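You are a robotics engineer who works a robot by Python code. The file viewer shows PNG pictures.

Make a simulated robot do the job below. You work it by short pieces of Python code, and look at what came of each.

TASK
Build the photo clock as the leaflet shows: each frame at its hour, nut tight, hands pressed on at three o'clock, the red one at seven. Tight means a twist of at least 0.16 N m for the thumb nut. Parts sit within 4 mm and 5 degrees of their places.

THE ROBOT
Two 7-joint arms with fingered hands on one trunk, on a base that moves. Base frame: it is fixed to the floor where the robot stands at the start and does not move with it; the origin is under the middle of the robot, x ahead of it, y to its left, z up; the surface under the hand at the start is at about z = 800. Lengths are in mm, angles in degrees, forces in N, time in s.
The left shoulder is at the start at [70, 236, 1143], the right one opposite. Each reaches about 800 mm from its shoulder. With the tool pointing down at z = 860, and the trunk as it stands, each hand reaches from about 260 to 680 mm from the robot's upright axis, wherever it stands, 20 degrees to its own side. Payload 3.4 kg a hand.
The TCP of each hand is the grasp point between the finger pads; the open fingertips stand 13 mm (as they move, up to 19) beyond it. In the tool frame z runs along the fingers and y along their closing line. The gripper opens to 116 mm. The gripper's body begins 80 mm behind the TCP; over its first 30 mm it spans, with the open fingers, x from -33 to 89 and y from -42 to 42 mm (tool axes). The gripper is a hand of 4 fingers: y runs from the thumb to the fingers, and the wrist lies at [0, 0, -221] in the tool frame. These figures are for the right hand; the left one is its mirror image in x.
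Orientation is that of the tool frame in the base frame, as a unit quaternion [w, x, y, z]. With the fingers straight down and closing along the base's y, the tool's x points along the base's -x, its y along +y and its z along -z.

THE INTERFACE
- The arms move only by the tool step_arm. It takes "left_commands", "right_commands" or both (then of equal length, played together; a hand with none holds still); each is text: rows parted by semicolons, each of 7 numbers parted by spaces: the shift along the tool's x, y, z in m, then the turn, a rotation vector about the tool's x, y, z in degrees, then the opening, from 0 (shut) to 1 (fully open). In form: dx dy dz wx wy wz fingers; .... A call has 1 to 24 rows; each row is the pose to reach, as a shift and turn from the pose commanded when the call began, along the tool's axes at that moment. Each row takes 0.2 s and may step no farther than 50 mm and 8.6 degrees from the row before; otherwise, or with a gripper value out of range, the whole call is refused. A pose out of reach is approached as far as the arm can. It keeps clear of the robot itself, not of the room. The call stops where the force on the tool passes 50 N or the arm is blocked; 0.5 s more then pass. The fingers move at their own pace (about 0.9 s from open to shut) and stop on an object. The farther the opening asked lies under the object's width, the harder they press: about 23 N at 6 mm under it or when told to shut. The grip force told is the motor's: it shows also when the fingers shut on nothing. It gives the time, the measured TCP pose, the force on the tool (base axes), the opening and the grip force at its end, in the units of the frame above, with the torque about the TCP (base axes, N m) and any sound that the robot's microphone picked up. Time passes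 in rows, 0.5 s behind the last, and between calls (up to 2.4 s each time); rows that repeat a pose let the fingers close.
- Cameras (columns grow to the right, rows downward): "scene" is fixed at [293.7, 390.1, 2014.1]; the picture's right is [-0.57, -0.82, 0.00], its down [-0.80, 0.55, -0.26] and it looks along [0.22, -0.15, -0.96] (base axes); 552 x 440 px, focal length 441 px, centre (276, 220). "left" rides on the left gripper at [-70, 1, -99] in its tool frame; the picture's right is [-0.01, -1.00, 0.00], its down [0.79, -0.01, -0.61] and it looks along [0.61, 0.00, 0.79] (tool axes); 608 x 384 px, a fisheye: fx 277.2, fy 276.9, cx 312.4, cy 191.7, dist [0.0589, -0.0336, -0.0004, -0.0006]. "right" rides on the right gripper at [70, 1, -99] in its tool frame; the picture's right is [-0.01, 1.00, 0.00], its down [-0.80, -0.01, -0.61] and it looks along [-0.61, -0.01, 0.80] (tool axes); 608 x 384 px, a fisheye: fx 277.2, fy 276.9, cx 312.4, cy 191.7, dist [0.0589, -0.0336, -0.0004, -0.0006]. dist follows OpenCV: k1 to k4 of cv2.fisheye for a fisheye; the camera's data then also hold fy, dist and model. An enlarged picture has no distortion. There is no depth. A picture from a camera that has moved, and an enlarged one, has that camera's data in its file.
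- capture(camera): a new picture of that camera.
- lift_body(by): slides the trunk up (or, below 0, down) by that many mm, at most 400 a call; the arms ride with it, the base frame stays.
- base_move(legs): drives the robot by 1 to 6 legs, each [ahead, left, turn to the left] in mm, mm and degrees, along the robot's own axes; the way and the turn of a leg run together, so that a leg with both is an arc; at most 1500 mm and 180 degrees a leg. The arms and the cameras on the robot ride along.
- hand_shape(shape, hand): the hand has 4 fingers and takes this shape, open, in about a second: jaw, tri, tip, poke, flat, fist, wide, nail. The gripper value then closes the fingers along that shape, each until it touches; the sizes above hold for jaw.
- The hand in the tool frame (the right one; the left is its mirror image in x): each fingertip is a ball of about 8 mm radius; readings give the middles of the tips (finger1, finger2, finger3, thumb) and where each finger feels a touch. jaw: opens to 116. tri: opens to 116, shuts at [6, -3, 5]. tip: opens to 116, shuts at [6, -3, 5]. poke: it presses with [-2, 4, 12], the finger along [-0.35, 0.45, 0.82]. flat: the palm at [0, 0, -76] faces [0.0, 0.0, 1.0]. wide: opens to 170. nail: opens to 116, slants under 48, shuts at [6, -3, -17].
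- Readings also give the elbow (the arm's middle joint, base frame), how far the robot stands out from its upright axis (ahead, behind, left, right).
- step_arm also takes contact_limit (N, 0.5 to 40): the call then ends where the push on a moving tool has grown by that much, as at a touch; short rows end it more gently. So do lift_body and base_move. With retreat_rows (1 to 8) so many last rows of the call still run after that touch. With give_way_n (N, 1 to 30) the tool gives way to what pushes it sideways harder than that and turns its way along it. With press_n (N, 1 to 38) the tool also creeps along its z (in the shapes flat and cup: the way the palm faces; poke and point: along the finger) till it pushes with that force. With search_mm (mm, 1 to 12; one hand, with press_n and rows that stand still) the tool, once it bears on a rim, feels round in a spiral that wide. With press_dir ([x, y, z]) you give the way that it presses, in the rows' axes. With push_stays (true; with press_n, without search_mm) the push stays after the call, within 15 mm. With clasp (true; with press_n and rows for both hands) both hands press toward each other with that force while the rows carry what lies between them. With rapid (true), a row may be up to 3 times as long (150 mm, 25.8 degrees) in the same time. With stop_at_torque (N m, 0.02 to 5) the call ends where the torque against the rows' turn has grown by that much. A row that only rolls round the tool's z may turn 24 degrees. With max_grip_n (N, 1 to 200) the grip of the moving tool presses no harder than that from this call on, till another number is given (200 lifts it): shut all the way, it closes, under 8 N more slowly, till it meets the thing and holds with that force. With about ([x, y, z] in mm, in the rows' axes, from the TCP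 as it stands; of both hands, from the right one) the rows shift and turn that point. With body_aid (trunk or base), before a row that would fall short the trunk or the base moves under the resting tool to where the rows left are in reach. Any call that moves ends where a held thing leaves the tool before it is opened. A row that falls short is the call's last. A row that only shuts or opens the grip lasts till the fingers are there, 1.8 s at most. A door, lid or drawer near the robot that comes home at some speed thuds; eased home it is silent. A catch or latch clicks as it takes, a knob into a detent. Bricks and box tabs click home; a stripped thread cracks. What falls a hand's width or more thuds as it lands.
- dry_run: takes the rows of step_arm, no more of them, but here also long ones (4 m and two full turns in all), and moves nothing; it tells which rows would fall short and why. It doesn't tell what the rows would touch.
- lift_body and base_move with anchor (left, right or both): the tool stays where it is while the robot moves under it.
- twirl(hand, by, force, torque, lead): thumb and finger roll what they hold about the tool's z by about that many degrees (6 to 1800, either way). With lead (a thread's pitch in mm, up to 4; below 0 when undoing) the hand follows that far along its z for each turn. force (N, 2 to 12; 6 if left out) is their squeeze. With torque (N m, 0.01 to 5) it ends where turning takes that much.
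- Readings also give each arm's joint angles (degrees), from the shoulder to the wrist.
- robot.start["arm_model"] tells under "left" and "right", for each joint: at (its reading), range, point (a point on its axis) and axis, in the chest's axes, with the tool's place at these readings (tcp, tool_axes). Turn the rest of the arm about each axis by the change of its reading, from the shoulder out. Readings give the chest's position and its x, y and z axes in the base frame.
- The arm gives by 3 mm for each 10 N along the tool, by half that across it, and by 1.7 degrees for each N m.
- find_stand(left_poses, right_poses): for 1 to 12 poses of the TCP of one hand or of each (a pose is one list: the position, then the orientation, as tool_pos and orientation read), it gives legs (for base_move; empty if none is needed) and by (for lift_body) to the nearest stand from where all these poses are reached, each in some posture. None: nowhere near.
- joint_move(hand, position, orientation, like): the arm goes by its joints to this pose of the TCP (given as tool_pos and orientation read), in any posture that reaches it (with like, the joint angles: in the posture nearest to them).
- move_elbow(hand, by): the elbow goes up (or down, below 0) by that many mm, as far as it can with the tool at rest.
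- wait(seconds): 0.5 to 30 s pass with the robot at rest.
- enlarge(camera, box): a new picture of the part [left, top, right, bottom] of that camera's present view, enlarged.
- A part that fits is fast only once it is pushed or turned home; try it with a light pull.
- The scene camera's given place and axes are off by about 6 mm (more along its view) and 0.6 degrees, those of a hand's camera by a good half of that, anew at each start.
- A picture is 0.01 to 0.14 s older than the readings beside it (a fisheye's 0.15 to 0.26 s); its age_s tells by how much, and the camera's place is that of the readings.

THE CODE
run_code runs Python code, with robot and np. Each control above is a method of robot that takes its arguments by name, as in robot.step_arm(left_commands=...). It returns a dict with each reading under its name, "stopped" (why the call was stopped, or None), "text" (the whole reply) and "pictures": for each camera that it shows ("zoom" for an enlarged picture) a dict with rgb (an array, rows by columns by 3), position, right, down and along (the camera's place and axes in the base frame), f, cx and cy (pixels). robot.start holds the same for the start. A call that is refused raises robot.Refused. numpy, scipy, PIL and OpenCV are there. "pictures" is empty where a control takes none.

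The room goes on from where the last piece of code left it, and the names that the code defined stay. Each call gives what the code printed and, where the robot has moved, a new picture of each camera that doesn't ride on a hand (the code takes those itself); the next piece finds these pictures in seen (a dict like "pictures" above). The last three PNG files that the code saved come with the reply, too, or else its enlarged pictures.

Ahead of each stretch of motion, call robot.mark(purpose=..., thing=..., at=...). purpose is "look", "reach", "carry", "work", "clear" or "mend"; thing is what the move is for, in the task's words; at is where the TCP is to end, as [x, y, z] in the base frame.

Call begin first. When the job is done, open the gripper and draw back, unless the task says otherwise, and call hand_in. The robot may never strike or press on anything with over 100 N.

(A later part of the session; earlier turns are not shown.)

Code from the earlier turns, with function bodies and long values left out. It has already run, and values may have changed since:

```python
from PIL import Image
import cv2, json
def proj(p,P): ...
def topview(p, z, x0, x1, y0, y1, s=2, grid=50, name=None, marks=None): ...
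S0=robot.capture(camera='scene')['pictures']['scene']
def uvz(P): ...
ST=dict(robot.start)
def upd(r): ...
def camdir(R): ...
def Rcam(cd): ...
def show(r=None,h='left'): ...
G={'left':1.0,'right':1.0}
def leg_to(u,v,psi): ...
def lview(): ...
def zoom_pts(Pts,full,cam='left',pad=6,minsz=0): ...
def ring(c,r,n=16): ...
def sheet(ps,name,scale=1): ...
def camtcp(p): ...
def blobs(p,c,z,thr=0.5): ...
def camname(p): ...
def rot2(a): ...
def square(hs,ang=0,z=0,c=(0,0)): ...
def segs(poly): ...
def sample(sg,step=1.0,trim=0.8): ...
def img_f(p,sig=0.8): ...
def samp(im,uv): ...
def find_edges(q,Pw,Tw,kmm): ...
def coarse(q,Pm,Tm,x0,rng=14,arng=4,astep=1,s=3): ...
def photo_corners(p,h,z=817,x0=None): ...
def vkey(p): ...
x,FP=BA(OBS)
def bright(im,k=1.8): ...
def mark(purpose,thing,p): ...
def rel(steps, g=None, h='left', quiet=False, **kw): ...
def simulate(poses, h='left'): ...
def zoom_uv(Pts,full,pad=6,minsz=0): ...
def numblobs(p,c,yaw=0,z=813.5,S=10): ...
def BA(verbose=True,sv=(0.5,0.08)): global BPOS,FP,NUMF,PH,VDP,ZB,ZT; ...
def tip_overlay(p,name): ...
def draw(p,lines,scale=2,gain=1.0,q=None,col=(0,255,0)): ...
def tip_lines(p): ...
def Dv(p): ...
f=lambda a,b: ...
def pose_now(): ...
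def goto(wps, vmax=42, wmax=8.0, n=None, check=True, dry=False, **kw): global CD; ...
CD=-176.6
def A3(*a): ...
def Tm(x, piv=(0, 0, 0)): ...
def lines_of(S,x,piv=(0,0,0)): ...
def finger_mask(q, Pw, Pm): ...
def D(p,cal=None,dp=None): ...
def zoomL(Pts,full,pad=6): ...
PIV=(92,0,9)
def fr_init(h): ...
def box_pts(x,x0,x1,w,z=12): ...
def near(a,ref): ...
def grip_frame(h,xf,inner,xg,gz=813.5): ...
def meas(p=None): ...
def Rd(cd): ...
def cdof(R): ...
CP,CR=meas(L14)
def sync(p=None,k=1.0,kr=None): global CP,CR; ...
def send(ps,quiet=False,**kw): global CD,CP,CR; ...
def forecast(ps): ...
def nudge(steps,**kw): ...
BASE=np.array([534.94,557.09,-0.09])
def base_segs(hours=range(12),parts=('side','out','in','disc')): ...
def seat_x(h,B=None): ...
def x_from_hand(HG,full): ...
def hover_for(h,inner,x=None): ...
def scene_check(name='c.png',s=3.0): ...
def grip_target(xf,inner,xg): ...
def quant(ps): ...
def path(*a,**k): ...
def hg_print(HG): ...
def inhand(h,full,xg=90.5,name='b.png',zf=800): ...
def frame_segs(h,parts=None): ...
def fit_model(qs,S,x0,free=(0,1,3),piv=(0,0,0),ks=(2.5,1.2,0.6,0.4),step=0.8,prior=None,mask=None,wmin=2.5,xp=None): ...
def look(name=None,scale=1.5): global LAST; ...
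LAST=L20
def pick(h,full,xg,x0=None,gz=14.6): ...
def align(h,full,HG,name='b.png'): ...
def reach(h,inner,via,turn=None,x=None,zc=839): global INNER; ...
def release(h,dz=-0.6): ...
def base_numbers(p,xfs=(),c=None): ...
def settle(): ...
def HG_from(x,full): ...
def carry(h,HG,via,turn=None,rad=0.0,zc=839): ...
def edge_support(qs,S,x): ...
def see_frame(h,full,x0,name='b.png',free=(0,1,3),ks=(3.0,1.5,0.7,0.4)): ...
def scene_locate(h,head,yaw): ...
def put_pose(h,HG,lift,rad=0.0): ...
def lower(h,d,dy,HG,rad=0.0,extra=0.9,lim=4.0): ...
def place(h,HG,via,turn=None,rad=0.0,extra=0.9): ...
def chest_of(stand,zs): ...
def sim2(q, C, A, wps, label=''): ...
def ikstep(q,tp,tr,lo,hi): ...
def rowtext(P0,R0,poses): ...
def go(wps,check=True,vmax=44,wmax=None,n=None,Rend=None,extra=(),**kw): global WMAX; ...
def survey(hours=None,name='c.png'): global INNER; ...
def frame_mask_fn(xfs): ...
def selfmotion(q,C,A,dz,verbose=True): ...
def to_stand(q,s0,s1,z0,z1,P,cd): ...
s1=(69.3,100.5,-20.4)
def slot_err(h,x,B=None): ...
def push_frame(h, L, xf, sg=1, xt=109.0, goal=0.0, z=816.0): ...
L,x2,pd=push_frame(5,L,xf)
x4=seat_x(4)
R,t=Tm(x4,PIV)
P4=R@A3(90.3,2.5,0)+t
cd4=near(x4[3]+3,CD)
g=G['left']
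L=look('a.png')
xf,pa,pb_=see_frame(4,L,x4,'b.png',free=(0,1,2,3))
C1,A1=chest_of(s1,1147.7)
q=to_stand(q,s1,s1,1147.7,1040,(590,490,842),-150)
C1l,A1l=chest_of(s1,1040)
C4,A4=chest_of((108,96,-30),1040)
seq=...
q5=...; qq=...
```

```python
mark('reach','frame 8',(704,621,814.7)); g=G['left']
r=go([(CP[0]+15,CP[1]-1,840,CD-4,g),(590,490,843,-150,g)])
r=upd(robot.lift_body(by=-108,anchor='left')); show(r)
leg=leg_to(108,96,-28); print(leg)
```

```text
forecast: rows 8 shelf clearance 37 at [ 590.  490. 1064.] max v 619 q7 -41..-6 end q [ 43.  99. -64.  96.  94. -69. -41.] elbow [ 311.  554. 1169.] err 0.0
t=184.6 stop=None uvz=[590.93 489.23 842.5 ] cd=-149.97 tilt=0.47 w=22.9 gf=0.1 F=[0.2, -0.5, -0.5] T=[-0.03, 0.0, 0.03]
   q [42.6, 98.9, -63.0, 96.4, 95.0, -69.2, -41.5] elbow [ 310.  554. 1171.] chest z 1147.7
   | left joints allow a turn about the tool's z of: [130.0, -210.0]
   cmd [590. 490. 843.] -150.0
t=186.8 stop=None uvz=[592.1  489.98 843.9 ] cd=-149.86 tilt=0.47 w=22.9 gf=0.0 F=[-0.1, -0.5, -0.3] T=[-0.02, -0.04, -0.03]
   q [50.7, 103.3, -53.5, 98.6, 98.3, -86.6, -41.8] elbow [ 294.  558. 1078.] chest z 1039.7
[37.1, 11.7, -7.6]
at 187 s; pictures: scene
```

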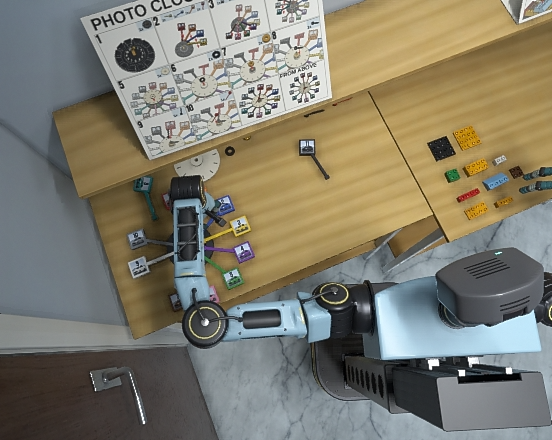

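```python
r=upd(robot.base_move(legs=[leg],anchor='left')); show(r); print(ST['robot x, y, heading'],uvz(np.r_[ST['robot x, y, heading'][:2],0]))
L=look('a.png'); sync(L,1,0); CD=near(cdof(meas(L)[1]),CD); CR=Rd(CD); print(CP,CD)
survey([4,5,6,7,9,10,12])
FP[8]=np.array([763,621,239.]); im=scene_locate(8,(763,621),239-240); Image.fromarray(im).save('b.png')
```

```text
t=188.6 stop=None uvz=[590.06 491.51 844.  ] cd=-149.97 tilt=0.47 w=22.9 gf=0.0 F=[0.7, 0.3, 0.0] T=[-0.02, 0.02, 0.02]
   q [54.4, 126.8, -68.3, 110.1, 106.8, -75.4, -47.0] elbow [ 293.  529. 1132.] chest z 1040.4
[123.8, 71.1, -39.0] [107.13961829  94.35439678   0.        ]
look: tcp [589.24 490.9  844.13] cd -149.99 | off from commanded [-0.76  0.9   1.13] [ 0.07 -0.45  0.  ]
[589.23714218 490.90364094 844.13388447] -149.99495380054185
frame 4: head radial 1.1 across 2.0 turn 1.0  n=180 inl=1.00 med=0.11
frame 5: head radial 1.1 across 2.0 turn 1.0  n=180 inl=1.00 med=0.17
frame 6: head radial 5.2 across 1.0 turn -5.3  n=87 inl=0.69 med=1.12
frame 7: head radial 0.5 across -2.7 turn -1.4  n=180 inl=0.89 med=0.42
frame 9: head radial -0.6 across 0.2 turn -0.3  n=180 inl=0.97 med=0.40
frame 10: head radial 0.4 across -2.7 turn -1.9  n=173 inl=0.92 med=0.61
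frame 12: head radial 0.2 across 0.5 turn -0.0  n=117 inl=0.97 med=0.21
scene: frame 8 [772.9 619.2  -1.1] n=234 inl=0.65 med=1.04
at 189 s; pictures: scene, a.png, b.png
```

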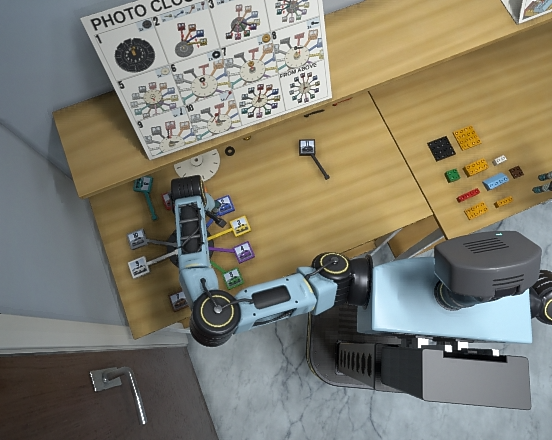

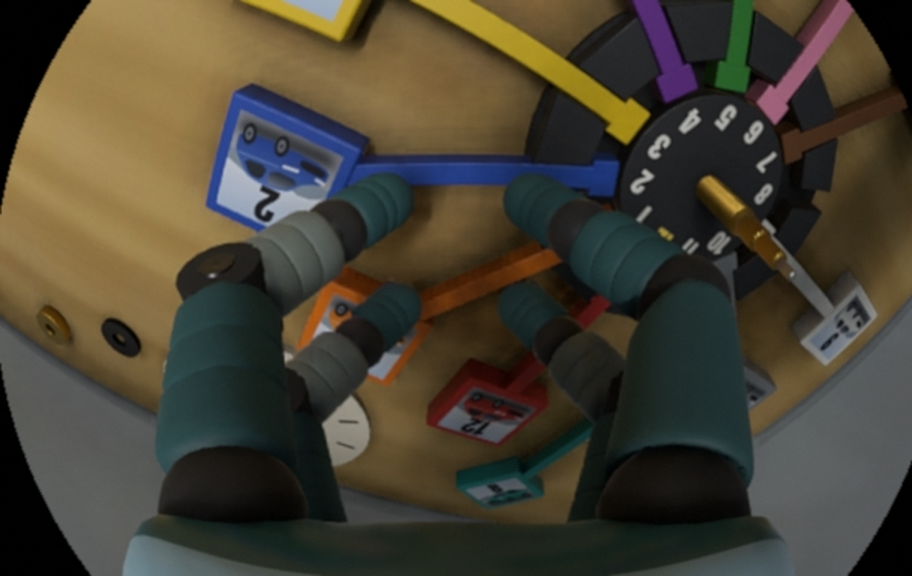

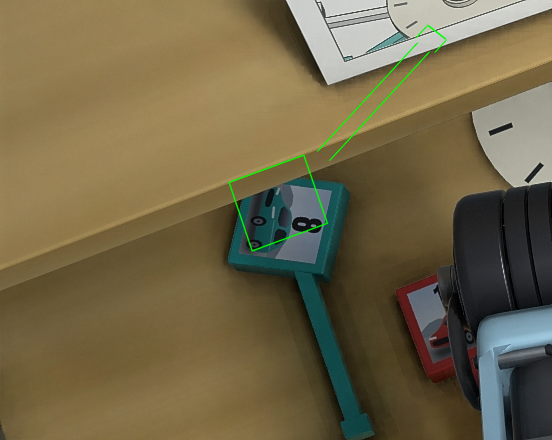

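```python
im=scene_locate(8,(763,621),239); Image.fromarray(im).save('b.png'); print(fr_init(8)); print(hover_for(8,True))
Pp=rot2(BASE[2]-240)@A3(90.5,0,0)+A3(BASE[0],BASE[1],0); print(Pp)
```

```text
scene: frame 8 [762.1 619.2 239. ] n=379 inl=0.97 med=0.31
[704.15423574 620.18771062 800.          -1.00675361   0.           0.        ]
(array([702.15454448, 620.22285115]), np.float64(178.99324639269562))
[489.55327829 635.38620356   0.        ]
at 189 s; pictures: b.png
```

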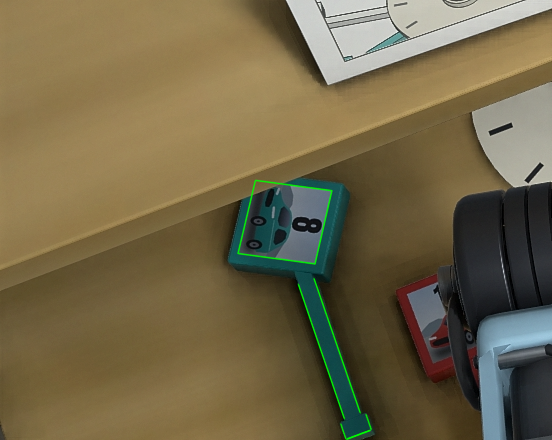

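```python
INNER=True; Ph,cdh=hover_for(8,True); cdh=near(cdh,CD); g=G['left']
mark('reach','frame 8',(*Ph,814.7))
r=go([(650,555,839,-166,g),(*Ph,835,cdh,g),(*Ph,830,cdh,g)]); settle(); L=look('a.png')
HG,xh=pick(8,L,90.5,gz=14.7)
```

```text
forecast: rows 8 shelf clearance 20 at [ 632.  563. 1063.] max v 656 q7 -107..-53 end q [  52.   95.  -55.   50.   94.  -90. -107.] elbow [ 418.  510. 1052.] err 0.0
t=190.4 stop=None uvz=[703.38 620.18 829.3 ] cd=179.10 tilt=0.36 w=22.8 gf=0.0 F=[0.5, 0.1, 0.3] T=[0.02, 0.0, 0.02]
   q [52.0, 95.0, -55.3, 50.2, 94.9, -89.3, -107.1] elbow [ 418.  510. 1054.] chest z 1039.8
   | left joints allow a turn about the tool's z of: [60.0, -270.0]
   cmd [702.15 620.22 830.  ] -181.01
look: tcp [702.65 620.75 829.67] cd 178.94 | off from commanded [ 0.5   0.53 -0.33] [-0.17 -0.23 -0.05]
frame 8 [704.   620.87 800.6   -1.02   0.     0.  ] n=392 inl=0.94 med=0.70
delta [  0.19   0.63 -14.84] 0.07
t=193.3 stop=None uvz=[703.1  621.55 814.5 ] cd=178.98 tilt=0.32 w=3.2 gf=14.5 F=[-0.8, -0.7, -0.8] T=[0.0, 0.04, -0.01]
   q [50.7, 94.8, -57.5, 50.2, 96.9, -86.6, -107.3] elbow [ 419.  508. 1051.] chest z 1039.8
   | left_touch: [[-19.1, 5.3, 2.9], [18.1, 4.2, 4.4], [19.1, -4.0, 4.9], [-18.4, -3.2, 3.9]]
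   | left joints allow a turn about the tool's z of: [60.0, -270.0]
   cmd [702.34 620.86 815.16] -180.94
[[-19.4, 10.1, 4.5], [18.9, 8.7, 3.8], [19.2, -8.9, 3.9], [-18.7, -7.5, 4.5]]
look: tcp [703.   621.65 815.51] cd 178.97 | off from commanded [0.66 0.79 0.35] [-0.24 -0.23 -0.09]
frame 8 in hand [704.68 620.98 801.22 360.11  -0.35   0.  ] n=352 inl=0.91 med=0.55
tcp in frame [90.32  0.71 14.73] angles [   1.15   -0.12 -179.74]
at 193 s; pictures: scene, c.png, a.png, b.png
```

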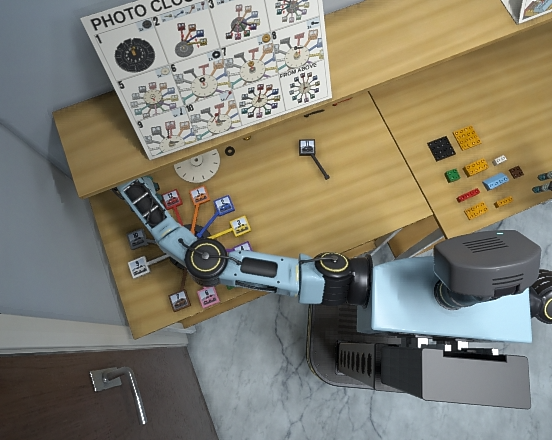

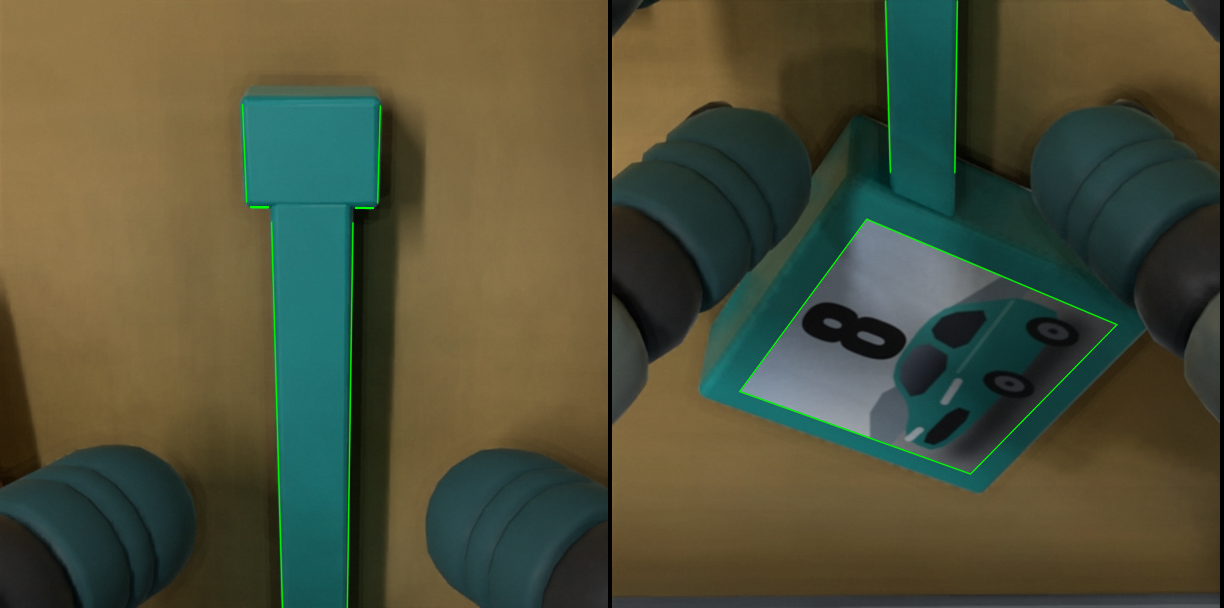

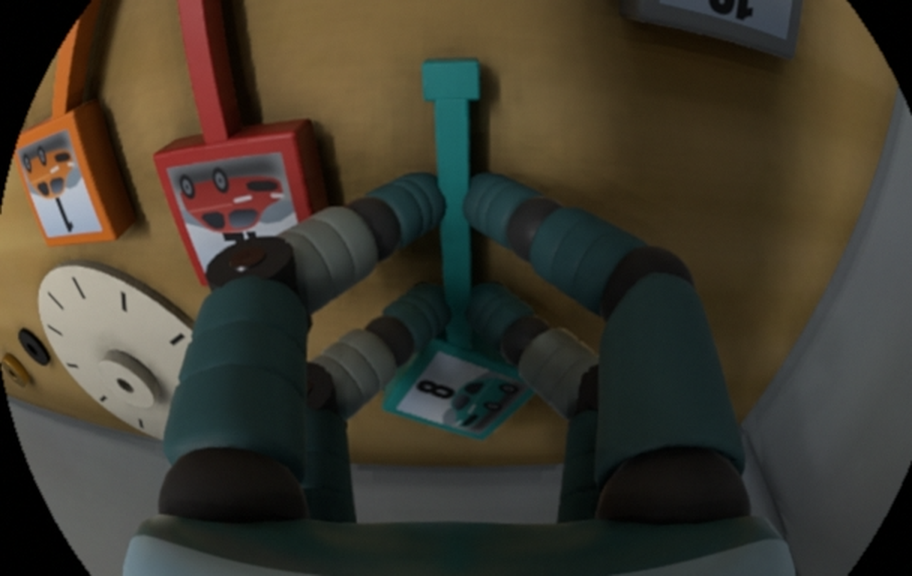

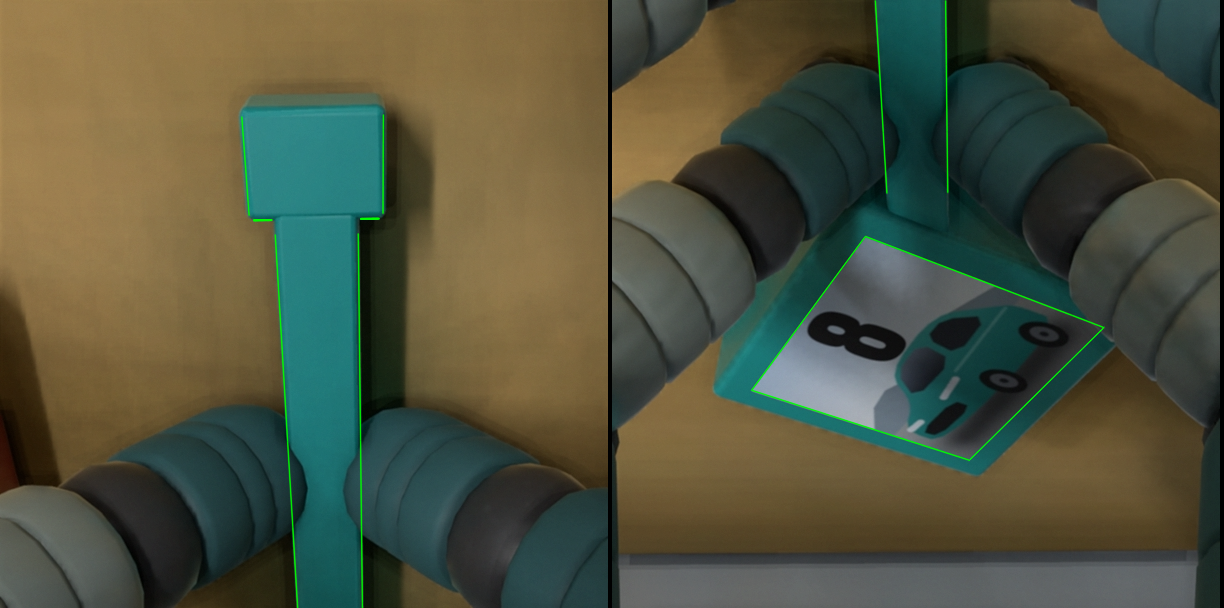

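```python
ok=place(8,HG,[(625,640),(548,652)],turn=120,rad=0.1,extra=0.2); print(ok)
```

```text
put [489.  635.  828.3] -61.0 turn 119.9
forecast: rows 19 shelf clearance 22 at [ 628.  624. 1062.] max v 688 q7 -106..8 end q [ 49. 142. -87.  99. 120. -64.   8.] elbow [ 237.  510. 1168.] err 0.0
t=197.8 stop=None uvz=[488.97 634.22 827.2 ] cd=-60.93 tilt=0.26 w=2.6 gf=14.5 F=[-1.3, 0.4, -0.3] T=[-0.05, -0.01, 0.02]
   q [49.9, 142.1, -87.0, 99.5, 119.4, -63.9, 8.2] elbow [ 238.  513. 1168.] chest z 1039.9
   | left_touch: [[-18.7, 5.2, 4.8], [17.8, 3.3, 4.7], [19.0, -3.9, 3.9], [-18.1, -2.6, 4.7]]
   | left joints allow a turn about the tool's z of: [180.0, -190.0]
   cmd [489.01 634.96 828.31] -61.05
look: tcp [490.03 635.85 827.58] cd -61.0 | off from commanded [ 1.02  0.89 -0.73] [ 0.2  -0.24  0.05]
frame 8 [489.92 638.57 813.2  120.31  -0.47   0.  ] n=344 inl=0.78 med=0.78
base by numerals [7, 8, 9] [536.47 558.83 800.87  -0.02] rms px 0.13
base by edges [535.86 559.5  800.99   0.01] n=214 inl=0.62 med=0.89
frame in slot axes: foot [-0.11  0.07 11.83] mid-slot [-0.11  0.16 11.96] head [-0.12  0.68 12.75] yaw 0.31
[  0.24   0.27 -11.96] -0.31
t=199.9 stop=None uvz=[490.21 633.65 815.4 ] cd=-60.93 tilt=0.26 w=2.6 gf=14.1 F=[-0.6, 0.5, 0.5] T=[0.01, -0.01, -0.02]
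   q [50.2, 140.8, -88.6, 99.4, 118.7, -62.2, 8.5] elbow [ 239.  514. 1166.] chest z 1039.9
   | left_touch: [[-19.0, 5.2, 5.1], [18.3, 3.9, 4.2], [19.3, -3.9, 4.1], [-18.1, -3.0, 5.4]]
   | left joints allow a turn about the tool's z of: [180.0, -190.0]
   cmd [489.2  635.32 815.7 ] -61.36
look: tcp [490.7  634.5  815.26] cd -61.02 | off from commanded [ 1.5  -0.83 -0.45] [ 0.18 -0.27  0.34]
frame 8 [490.5  636.93 800.31 120.14  -0.54   0.  ] n=345 inl=0.75 med=0.87
base by numerals [7, 8, 9] [536.56 556.82 799.69  -0.04] rms px 0.13
base by edges [535.96 557.5  799.8   -0.02] n=221 inl=0.58 med=1.10
frame in slot axes: foot [-0.03 -0.36  0.07] mid-slot [-0.03 -0.32  0.22] head [-0.04 -0.04  1.11] yaw 0.17
True
at 200 s; pictures: scene, a.png, c.png, b.png
```

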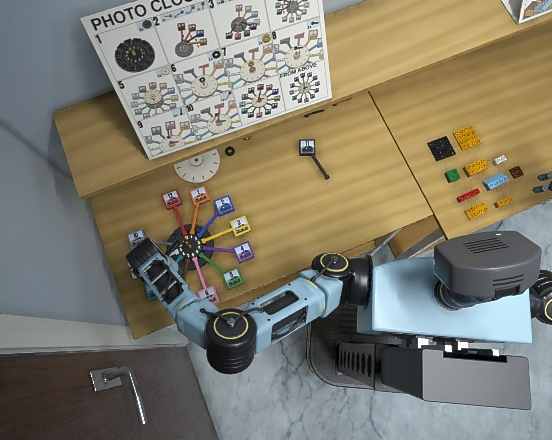

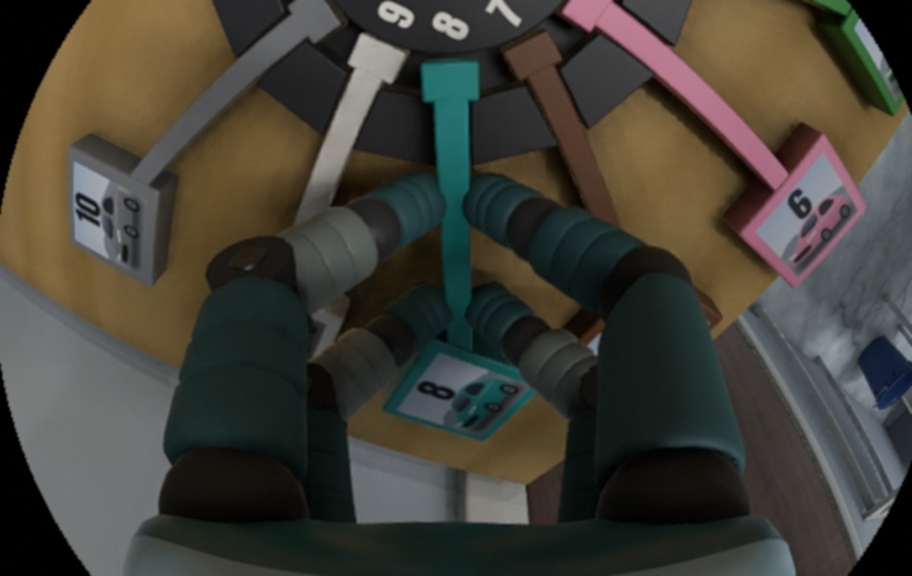

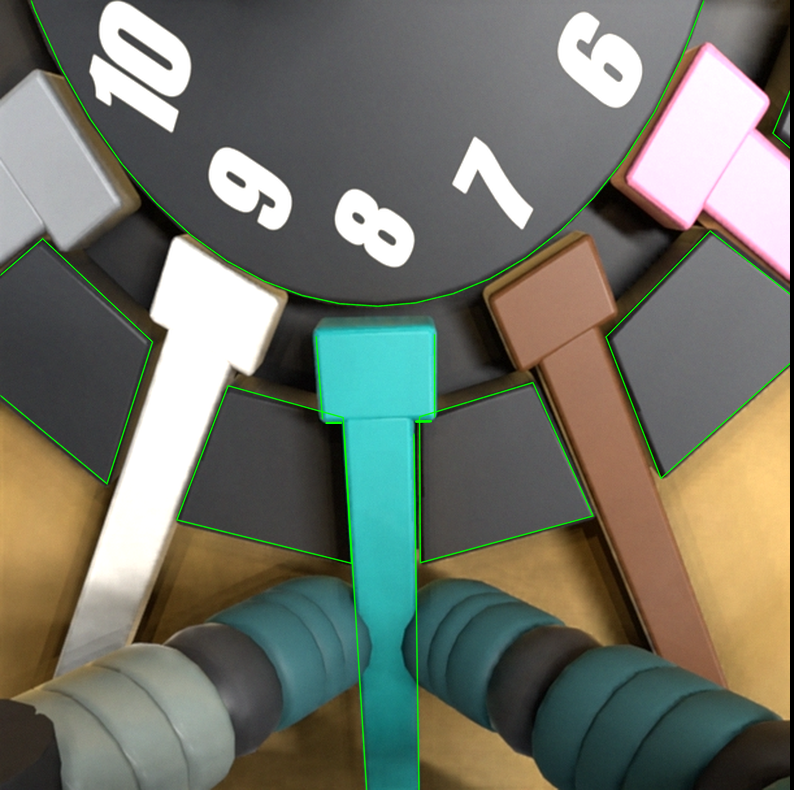

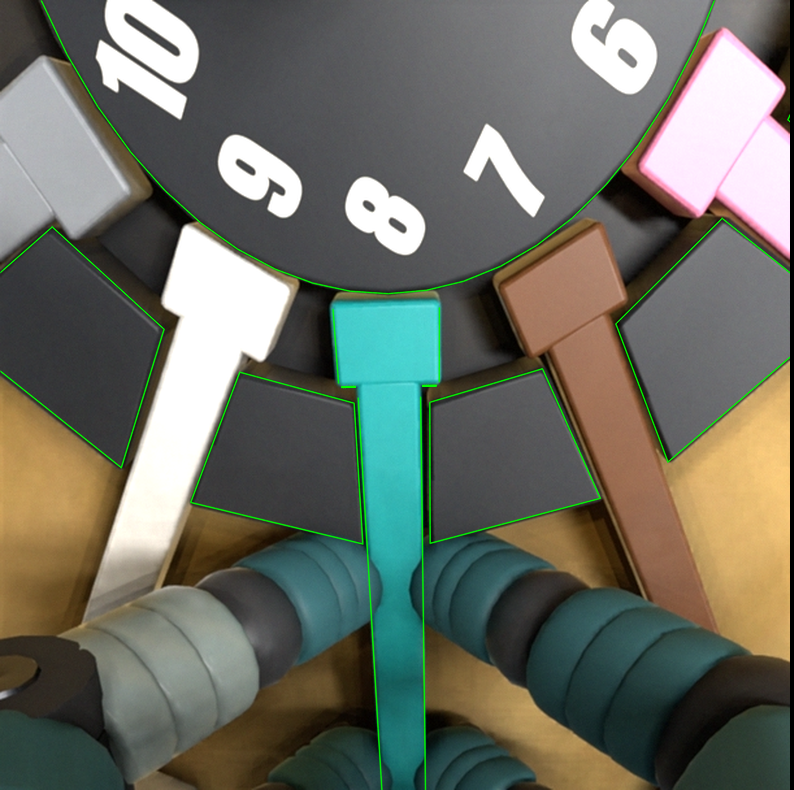

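```python
im=scene_locate(11,FP[11][:2],FP[11][2])
release(8,-0.3)
L=reach(11,True,[(560,648),(618,590),(625,420)],turn=-111)
settle(); L=look('a.png'); L11=L
SP={}
for n,c,r_ in(('hour',(800,170),45),('minute',(786,62),50),('red',(788,-34),50),('nut',(789,283),24),('washer',(763,349),24)):
    try: SP[n]=zoomL(ring(A3(*c,803),r_),L)
    except Exception as e: print(n,e)
survey([8,9,10,7,6,5,4,3,2,1,12])
HG,xh=pick(11,L,90.5,gz=14.7)
```

```text
scene: frame 11 [681.7 134.  -21.9] n=406 inl=0.80 med=0.78
let go 23.3 [-0.1, 0.4, 0.6] None
hover [622.3 125.6] -171.9 turn -110.6
forecast: rows 19 shelf clearance 24 at [ 625.  408. 1060.] max v 681 q7 -9..6 end q [  53.   56.  -44.  112.   76. -110.   -9.] elbow [512. 393. 954.] err 0.0
t=205.8 stop=None uvz=[624.65 124.84 829.  ] cd=-171.82 tilt=0.36 w=23.3 gf=0.2 F=[0.1, 0.7, -0.3] T=[-0.04, 0.0, 0.01]
   q [59.1, 58.7, -51.5, 112.0, 78.9, -106.2, -7.7] elbow [513. 398. 972.] chest z 1038.9
   | left joints allow a turn about the tool's z of: [160.0, -180.0]
   cmd [622.31 125.58 830.  ] -171.91
look: tcp [624.52 125.35 828.67] cd -171.74 | off from commanded [ 2.21 -0.24 -1.33] [ 0.32 -0.41  0.17]
look: tcp [624.57 125.46 828.84] cd -171.74 | off from commanded [ 2.26 -0.12 -1.16] [ 0.32 -0.41  0.17]
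base in scene [534.79 556.82  -0.1 ]
frame 8: head radial 0.1 across 0.3 turn 0.3  n=180 inl=0.99 med=0.31
frame 9: head radial -0.3 across 0.6 turn -0.1  n=180 inl=0.97 med=0.44
frame 10: head radial 0.7 across -2.2 turn -1.7  n=178 inl=0.89 med=0.55
frame 7: head radial 0.4 across -2.3 turn -1.5  n=180 inl=1.00 med=0.17
frame 6: head radial -0.4 across -1.9 turn -1.1  n=180 inl=0.97 med=0.45
frame 5: head radial 0.8 across 2.4 turn 1.2  n=180 inl=1.00 med=0.19
frame 4: head radial 0.7 across 2.5 turn 1.2  n=180 inl=1.00 med=0.14
frame 3: head radial -5.5 across -3.9 turn 5.0  n=104 inl=0.59 med=1.21
frame 2: head radial 0.4 across -0.4 turn 0.2  n=121 inl=0.77 med=0.42
frame 1: head radial 0.5 across -0.9 turn -1.0  n=180 inl=1.00 med=0.26
frame 12: head radial 0.3 across 1.2 turn 0.2  n=180 inl=1.00 med=0.24
frame 11 [ 623.45  126.06  801.28 -352.14    0.      0.  ] n=394 inl=0.92 med=0.41
delta [ -2.67   0.76 -13.77] -0.46
t=208.6 stop=None uvz=[622.02 125.73 814.  ] cd=-172.17 tilt=0.49 w=3.4 gf=14.2 F=[-1.2, -0.6, -0.1] T=[-0.01, 0.0, -0.01]
   q [57.4, 59.2, -52.2, 112.6, 77.7, -104.4, -8.1] elbow [511. 403. 970.] chest z 1038.9
   | left_touch: [[-18.6, 4.6, 4.7], [19.4, 5.0, 4.2], [19.0, -2.9, 4.4], [-18.2, -2.9, 4.6]]
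   | left joints allow a turn about the tool's z of: [160.0, -180.0]
   cmd [619.64 126.34 816.23] -172.37
[[-19.2, 9.6, 4.3], [18.3, 10.2, 4.4], [18.9, -8.4, 3.9], [-17.8, -8.1, 3.7]]
look: tcp [622.68 125.74 814.13] cd -172.3 | off from commanded [ 3.04 -0.6  -2.11] [ 0.38 -0.34  0.07]
frame 11 in hand [625.13 125.04 799.71   8.02  -0.16   0.  ] n=358 inl=0.91 med=0.56
tcp in frame [89.97  1.01 14.48] angles [  0.41   0.26 179.68]
at 209 s; pictures: scene, c.png, a.png, b.png
```

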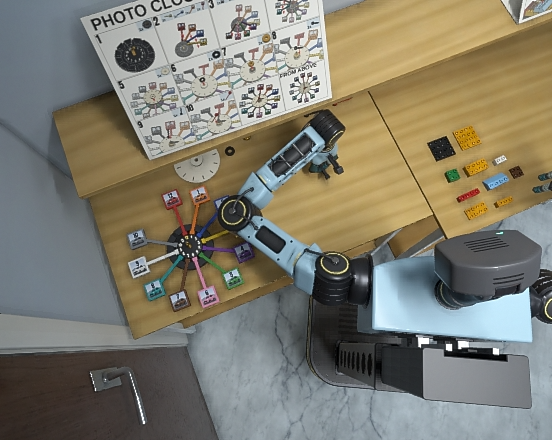

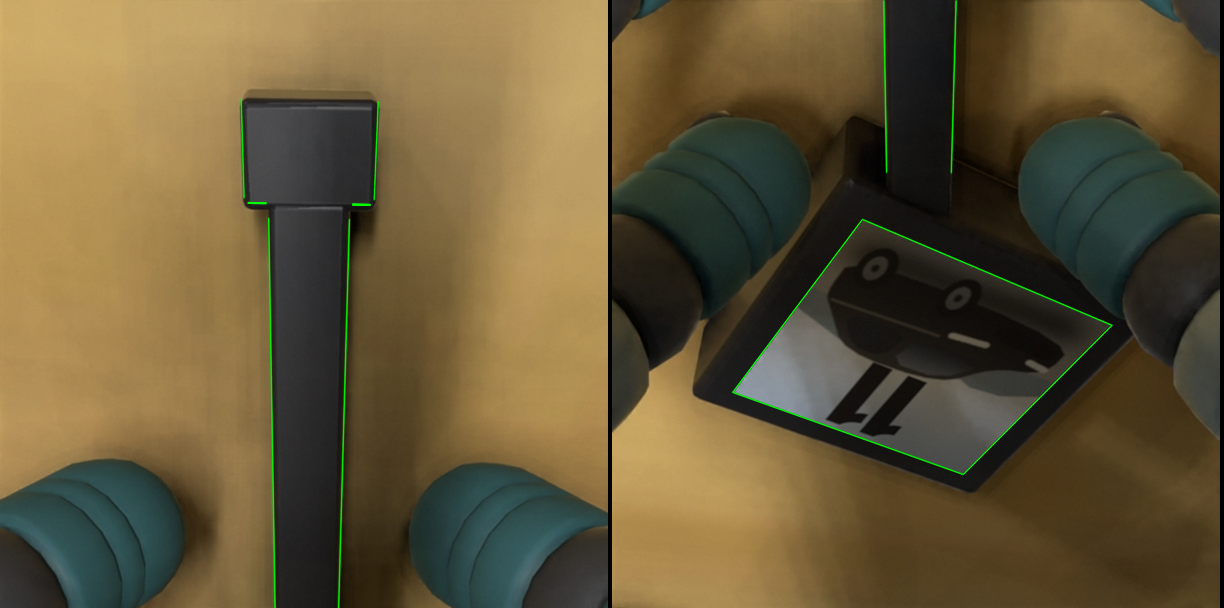

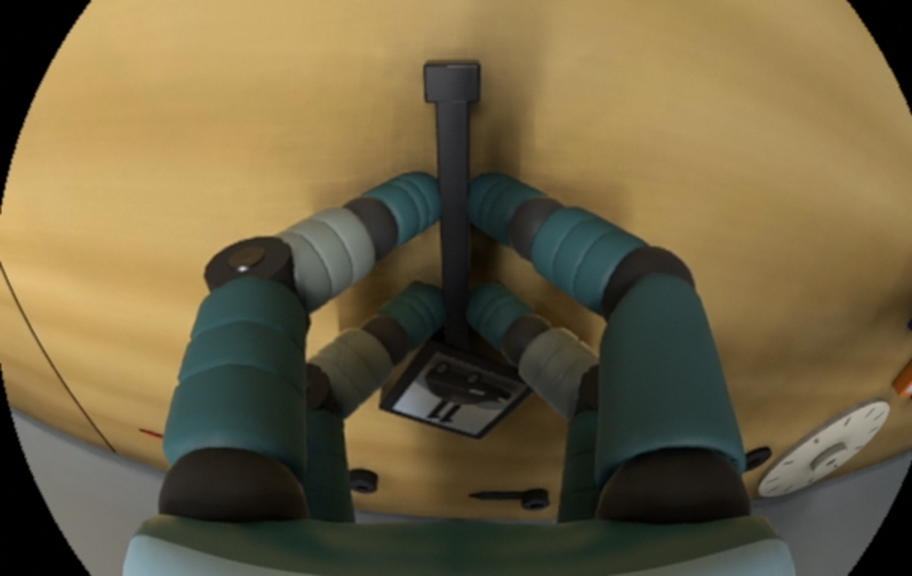

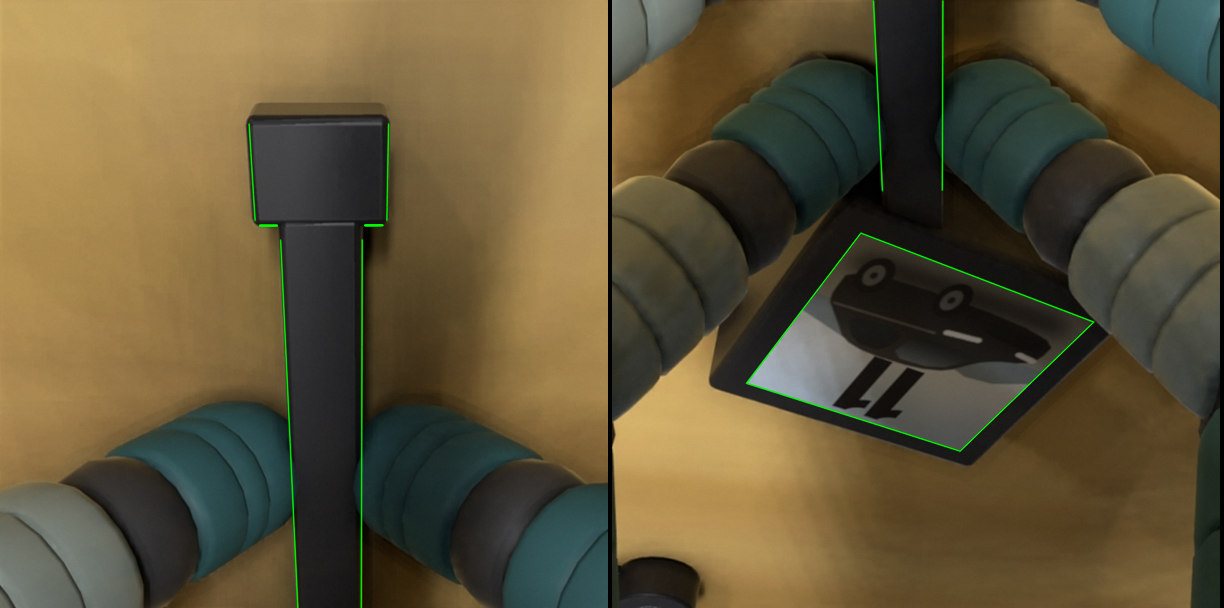

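```python
SP['hour2']=zoomL(ring(A3(800,172,803),40),LAST); SP['hub2']=zoomL(ring(A3(786,88,803),16),LAST); SP['dial2']=zoomL(ring(A3(770,452,803),70),LAST)
sync(LAST,0.8,0.5)
ok=place(11,HG,[(632,330),(632,530)],turn=22,rad=0.1,extra=0.2); print(ok)
```

```text
put [612.4 603.2 827.8] -150.3 turn 22.1
forecast: rows 16 shelf clearance 23 at [ 632.  498. 1060.] max v 639 q7 -69..-8 end q [ 53. 120. -74.  83. 110. -76. -69.] elbow [ 323.  531. 1113.] err 0.0
t=212.5 stop=None uvz=[612.41 603.31 826.5 ] cd=-150.55 tilt=0.16 w=3.8 gf=14.0 F=[-0.5, 0.8, -0.1] T=[0.01, 0.0, -0.01]
   q [52.8, 120.1, -74.2, 83.9, 110.2, -75.2, -69.0] elbow [ 321.  533. 1114.] chest z 1041.4
   | left_touch: [[-19.5, 4.4, 4.1], [19.5, 5.1, 3.5], [19.3, -3.0, 3.9], [-18.0, -2.5, 3.5]]
   | left joints allow a turn about the tool's z of: [100.0, -260.0]
   cmd [612.37 603.17 827.83] -150.31
look: tcp [610.74 603.43 826.56] cd -150.48 | off from commanded [-1.62  0.26 -1.27] [-0.08 -0.16 -0.17]
frame 11 [611.87 603.15 813.97  30.09   0.88   0.  ] n=353 inl=0.76 med=0.97
base by numerals [10, 11, 12] [533.76 556.73 799.97   0.07] rms px 0.1
base by edges [534.39 557.12 800.03   0.08] n=167 inl=0.60 med=1.08
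frame in slot axes: foot [-1.51  1.   14.79] mid-slot [-1.51  1.   14.54] head [-1.52  1.03 13.08] yaw 0.01
[  1.82  -0.12 -14.54] -0.01
t=215.0 stop=None uvz=[613.48 602.6  813.6 ] cd=-150.55 tilt=0.16 w=3.8 gf=13.5 F=[-0.6, 0.8, 0.5] T=[-0.04, 0.03, 0.0]
   q [52.8, 119.1, -75.9, 83.6, 110.0, -73.3, -69.0] elbow [ 326.  532. 1110.] chest z 1041.4
   | left_touch: [[-19.4, 4.6, 4.8], [18.9, 4.9, 4.2], [18.5, -2.9, 4.3], [-17.8, -2.5, 3.3]]
   | left joints allow a turn about the tool's z of: [100.0, -260.0]
   cmd [614.27 603.1  814.32] -150.32
look: tcp [612.69 602.5  813.28] cd -150.56 | off from commanded [-1.58 -0.6  -1.04] [-0.03 -0.22 -0.24]
frame 11 [614.87 602.62 799.32  29.85  -0.3    0.  ] n=352 inl=0.91 med=0.52
base by numerals [10, 11, 12] [534.36 556.23 799.36   0.01] rms px 0.12
base by edges [534.95 556.74 799.5    0.01] n=186 inl=0.61 med=1.06
frame in slot axes: foot [ 0.54 -0.01 -0.39] mid-slot [ 0.54 -0.06 -0.31] head [ 0.53 -0.33  0.19] yaw -0.16
True
at 215 s; pictures: scene, a.png, c.png, b.png
```

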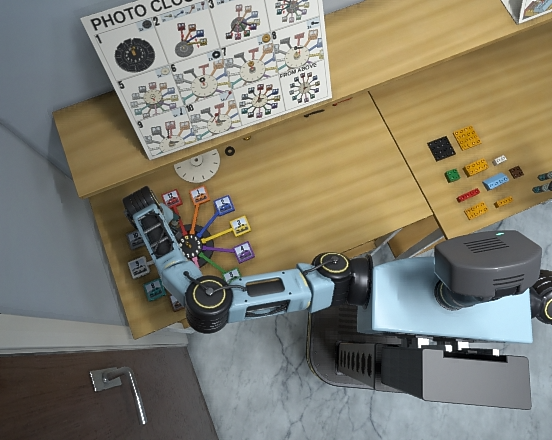

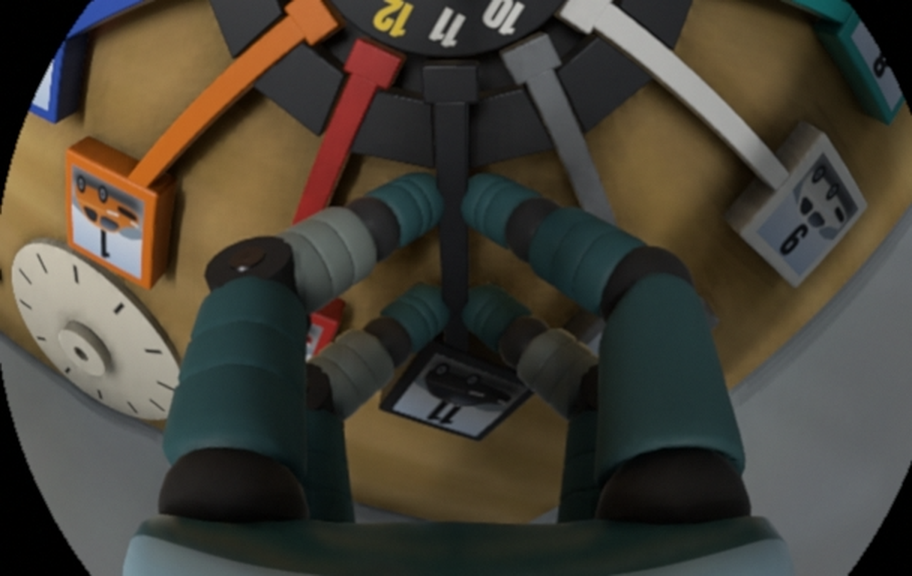

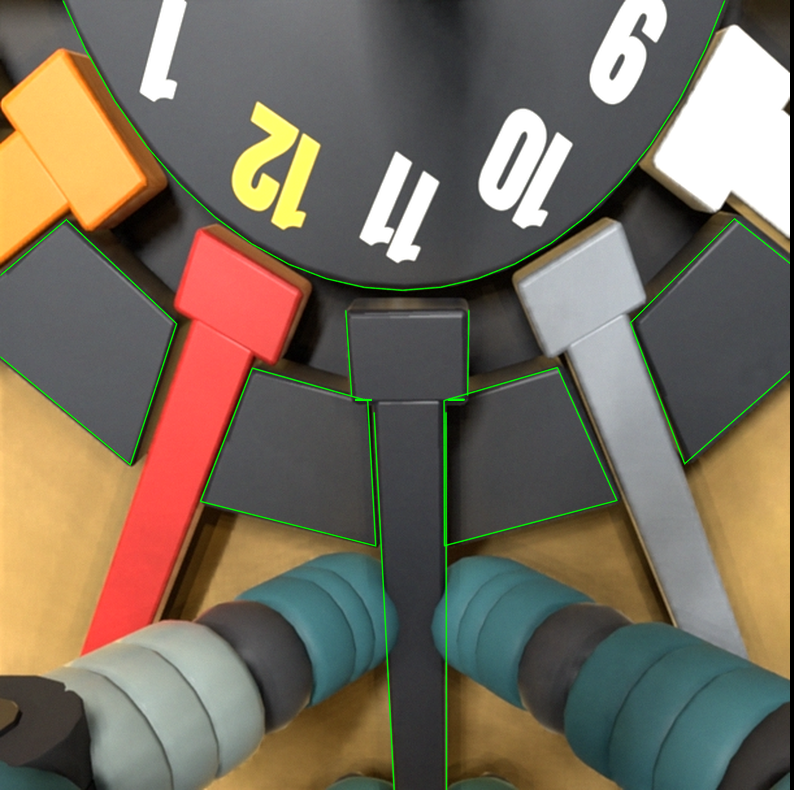

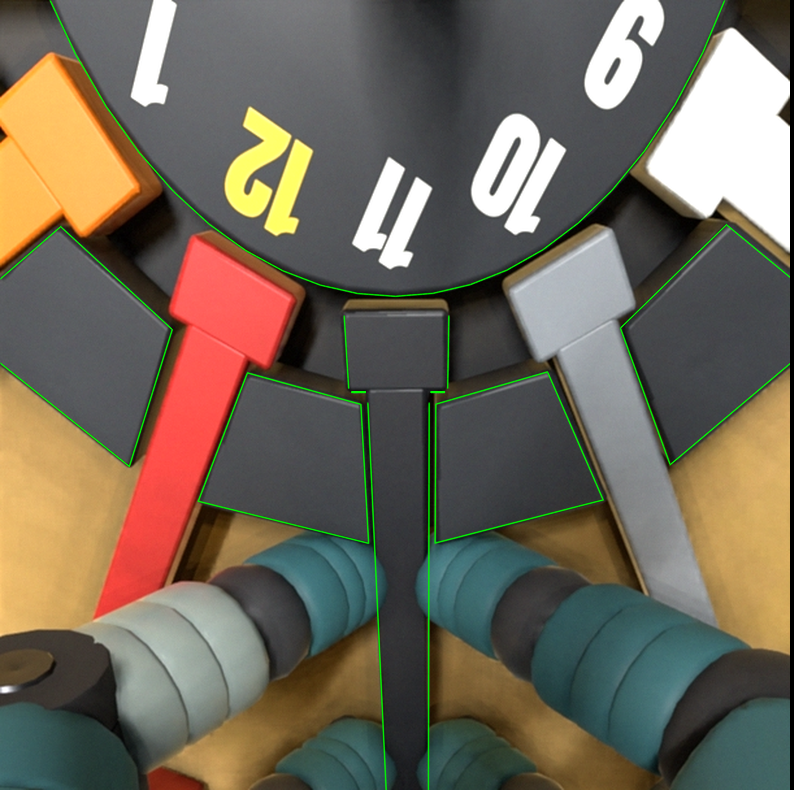

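```python
Ld=LAST; pd1=zoomL(ring(A3(770,452,803),70),Ld); pd2=zoomL(ring(A3(770,452,810),24),Ld)
uv=proj(D(S0),A3(760,452,806)); ps1=robot.enlarge(camera='scene',box=[int(uv[0]-46),int(uv[1]-37),int(uv[0]+46),int(uv[1]+37)])['pictures']['zoom']
a=topview(D(pd1),804,695,845,377,527,4,25); b=topview(D(ps1),804,695,845,377,527,4,25)
sheet([a,b],'a.png'); sheet([pd1,pd2],'b.png')
```

```text
at 215 s; pictures: a.png, b.png
```

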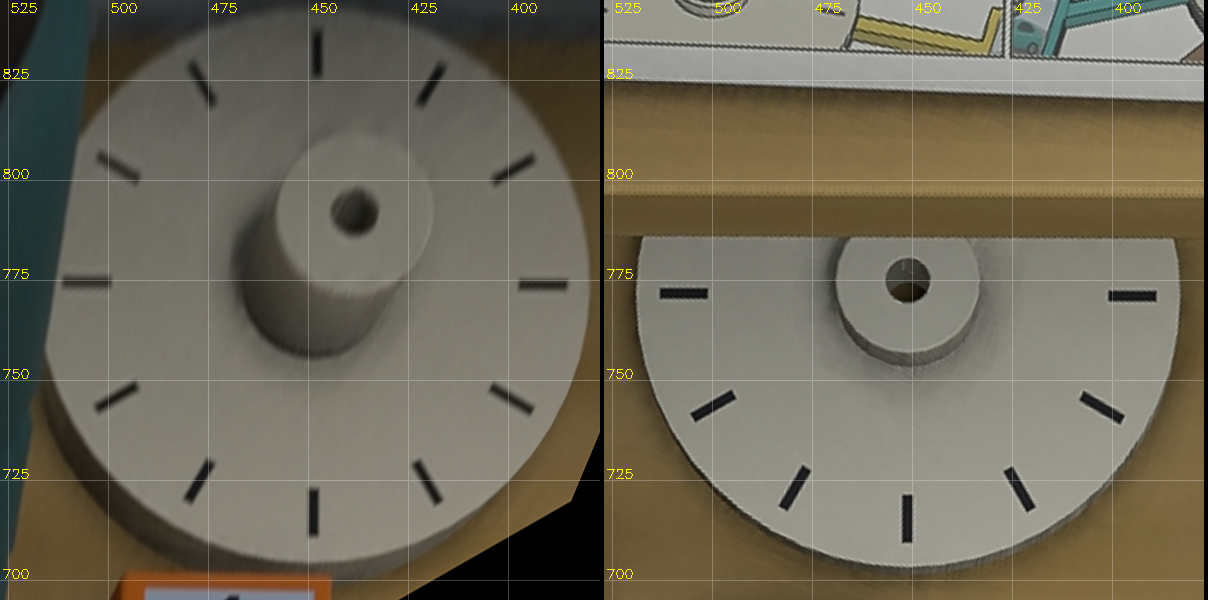

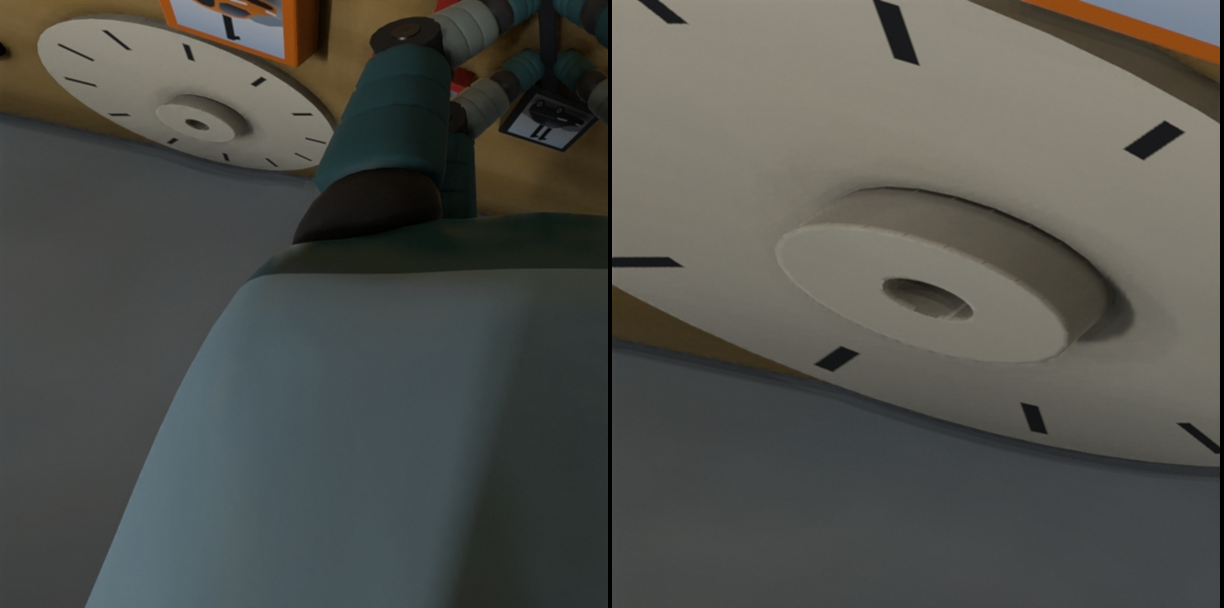

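```python
def circ(c,R,a0=0,a1=360,n=72,Rm=None):
    a=np.radians(np.linspace(a0,a1,n,endpoint=False)); P=np.stack([np.cos(a),np.sin(a),0*a],1); T=np.stack([-np.sin(a),np.cos(a),0*a],1)
    if Rm is not None: P=P@Rm.T; T=T@Rm.T
    return np.asarray(c,float)+R*P,T
def rect_pts(c,ang,x0,x1,hw,Rm=None,n=8):
    Rr=rot2(ang) if Rm is None else Rm@rot2(ang); P=[];T=[]
    for sg in(-1,1):
        for s in np.linspace(x0+0.8,x1-0.8,n): P.append([s,sg*hw,0]); T.append([1,0,0])
    for s in(x0,x1):
        for y in(-0.3*hw,0.3*hw): P.append([s,y,0]); T.append([0,1,0])
    return np.array(P)@Rr.T+c,np.array(T,float)@Rr.T
def cat(parts): return np.concatenate([p[0] for p in parts]),np.concatenate([p[1] for p in parts])
def fit_param(views,x0,prior,ks=(2,1,0.6,0.4),wmin=2.5,verbose=False):
    # views: list of (q, fn(x)->(P,T), mask or None)
    x=np.array(x0,float); xi=x.copy(); pr=np.array(prior,float); free=np.where(pr>0)[0]
    for kmm in ks:
        E=[]
        for q,fn,mask in views:
            P,T=fn(x); e,n,w,sc=find_edges(q,P,T,kmm); ok=w>wmin
            if mask is not None and ok.any(): ok[ok]=mask(q,P[ok],P[ok])
            if ok.any(): E.append((q,fn,ok,e[ok],n[ok],np.clip(w[ok]/10,0.25,1),np.maximum(sc[ok],1)))
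        f=lambda z:np.concatenate([((proj(q,fn(z)[0][ok])-e)*n).sum(1)/np.maximum(0.5,0.1*sc)*w for q,fn,ok,e,n,w,sc in E])
        for it in range(10):
            r=f(x); J=np.stack([(f(x+np.eye(len(x))[i]*0.01)-r)/0.01 for i in free],1); c=max(1,kmm*3)*(3 if it<2 else 1); w=1/(1+(r/c)**2)
            Pw=np.diag(4/pr[free]**2); x[free]-=np.linalg.solve(J.T@(J*w[:,None])+Pw,J.T@(w*r)+Pw@(x-xi)[free])
    r=f(x); return x,f'n={len(r)} inl={np.mean(np.abs(r)<1.5):.2f} med={np.median(np.abs(r)):.2f}'
def dots(p,P,scale=1.0,gain=1.0,col=(0,255,0)):
    im=draw(p,[],scale,gain)
    for a in proj(D(p),P)*scale-0.5:
        if np.isfinite(a).all() and np.abs(a).max()<1e4: cv2.circle(im,(int(round(a[0]*16)),int(round(a[1]*16))),14,col,-1,cv2.LINE_AA,4)
    return im
def facing(q,c,half=80):
    a=np.degrees(np.arctan2(q['position'][1]-c[1],q['position'][0]-c[0])); return a-half,a+half
# x: u,v,yaw,R,zt,Rb,zb,Rh,r0,r1,z0
def dial_fn(q):
    lo_,hi_=facing(q,(771,451),55)
    def fn(x):
        c=lambda z:A3(x[0],x[1],z)
        return cat([circ(c(x[4]),x[3],n=120),circ(c(x[6]),x[5]),circ(c(x[6]),x[7],n=40),circ(c(x[4]),x[5],lo_,hi_,24),circ(c(x[10]),x[3],lo_,hi_,30)]+[rect_pts(c(x[4]),x[2]+30*k,x[8],x[9],1.25) for k in range(12)])
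    return fn
shelf_mask=lambda q,P,Pm:(q['position'][0]+(P[:,0]-q['position'][0])*(q['position'][2]-1137)/(q['position'][2]-P[:,2]))<632
vs=[(D(pd1),dial_fn(D(pd1)),finger_mask),(D(pd2),dial_fn(D(pd2)),finger_mask),(D(ps1),dial_fn(D(ps1)),lambda q,P,Pm:P[:,0]<781)]
xd,info=fit_param(vs,[771,451,-0.3,68,805,18,813.5,5.5,50,62,800],[3,3,2,2,2,2,2,1,1,1,2]); print(xd.round(2),info)
sheet([dots(pd2,vs[1][1](xd)[0]),dots(ps1,vs[2][1](xd)[0])],'a.png')
```

```text
[770.17 450.42  -0.41  67.63 805.83  17.97 813.53   5.46  50.28  62.11 800.34] n=1149 inl=0.79 med=0.72
at 215 s; pictures: a.png
```

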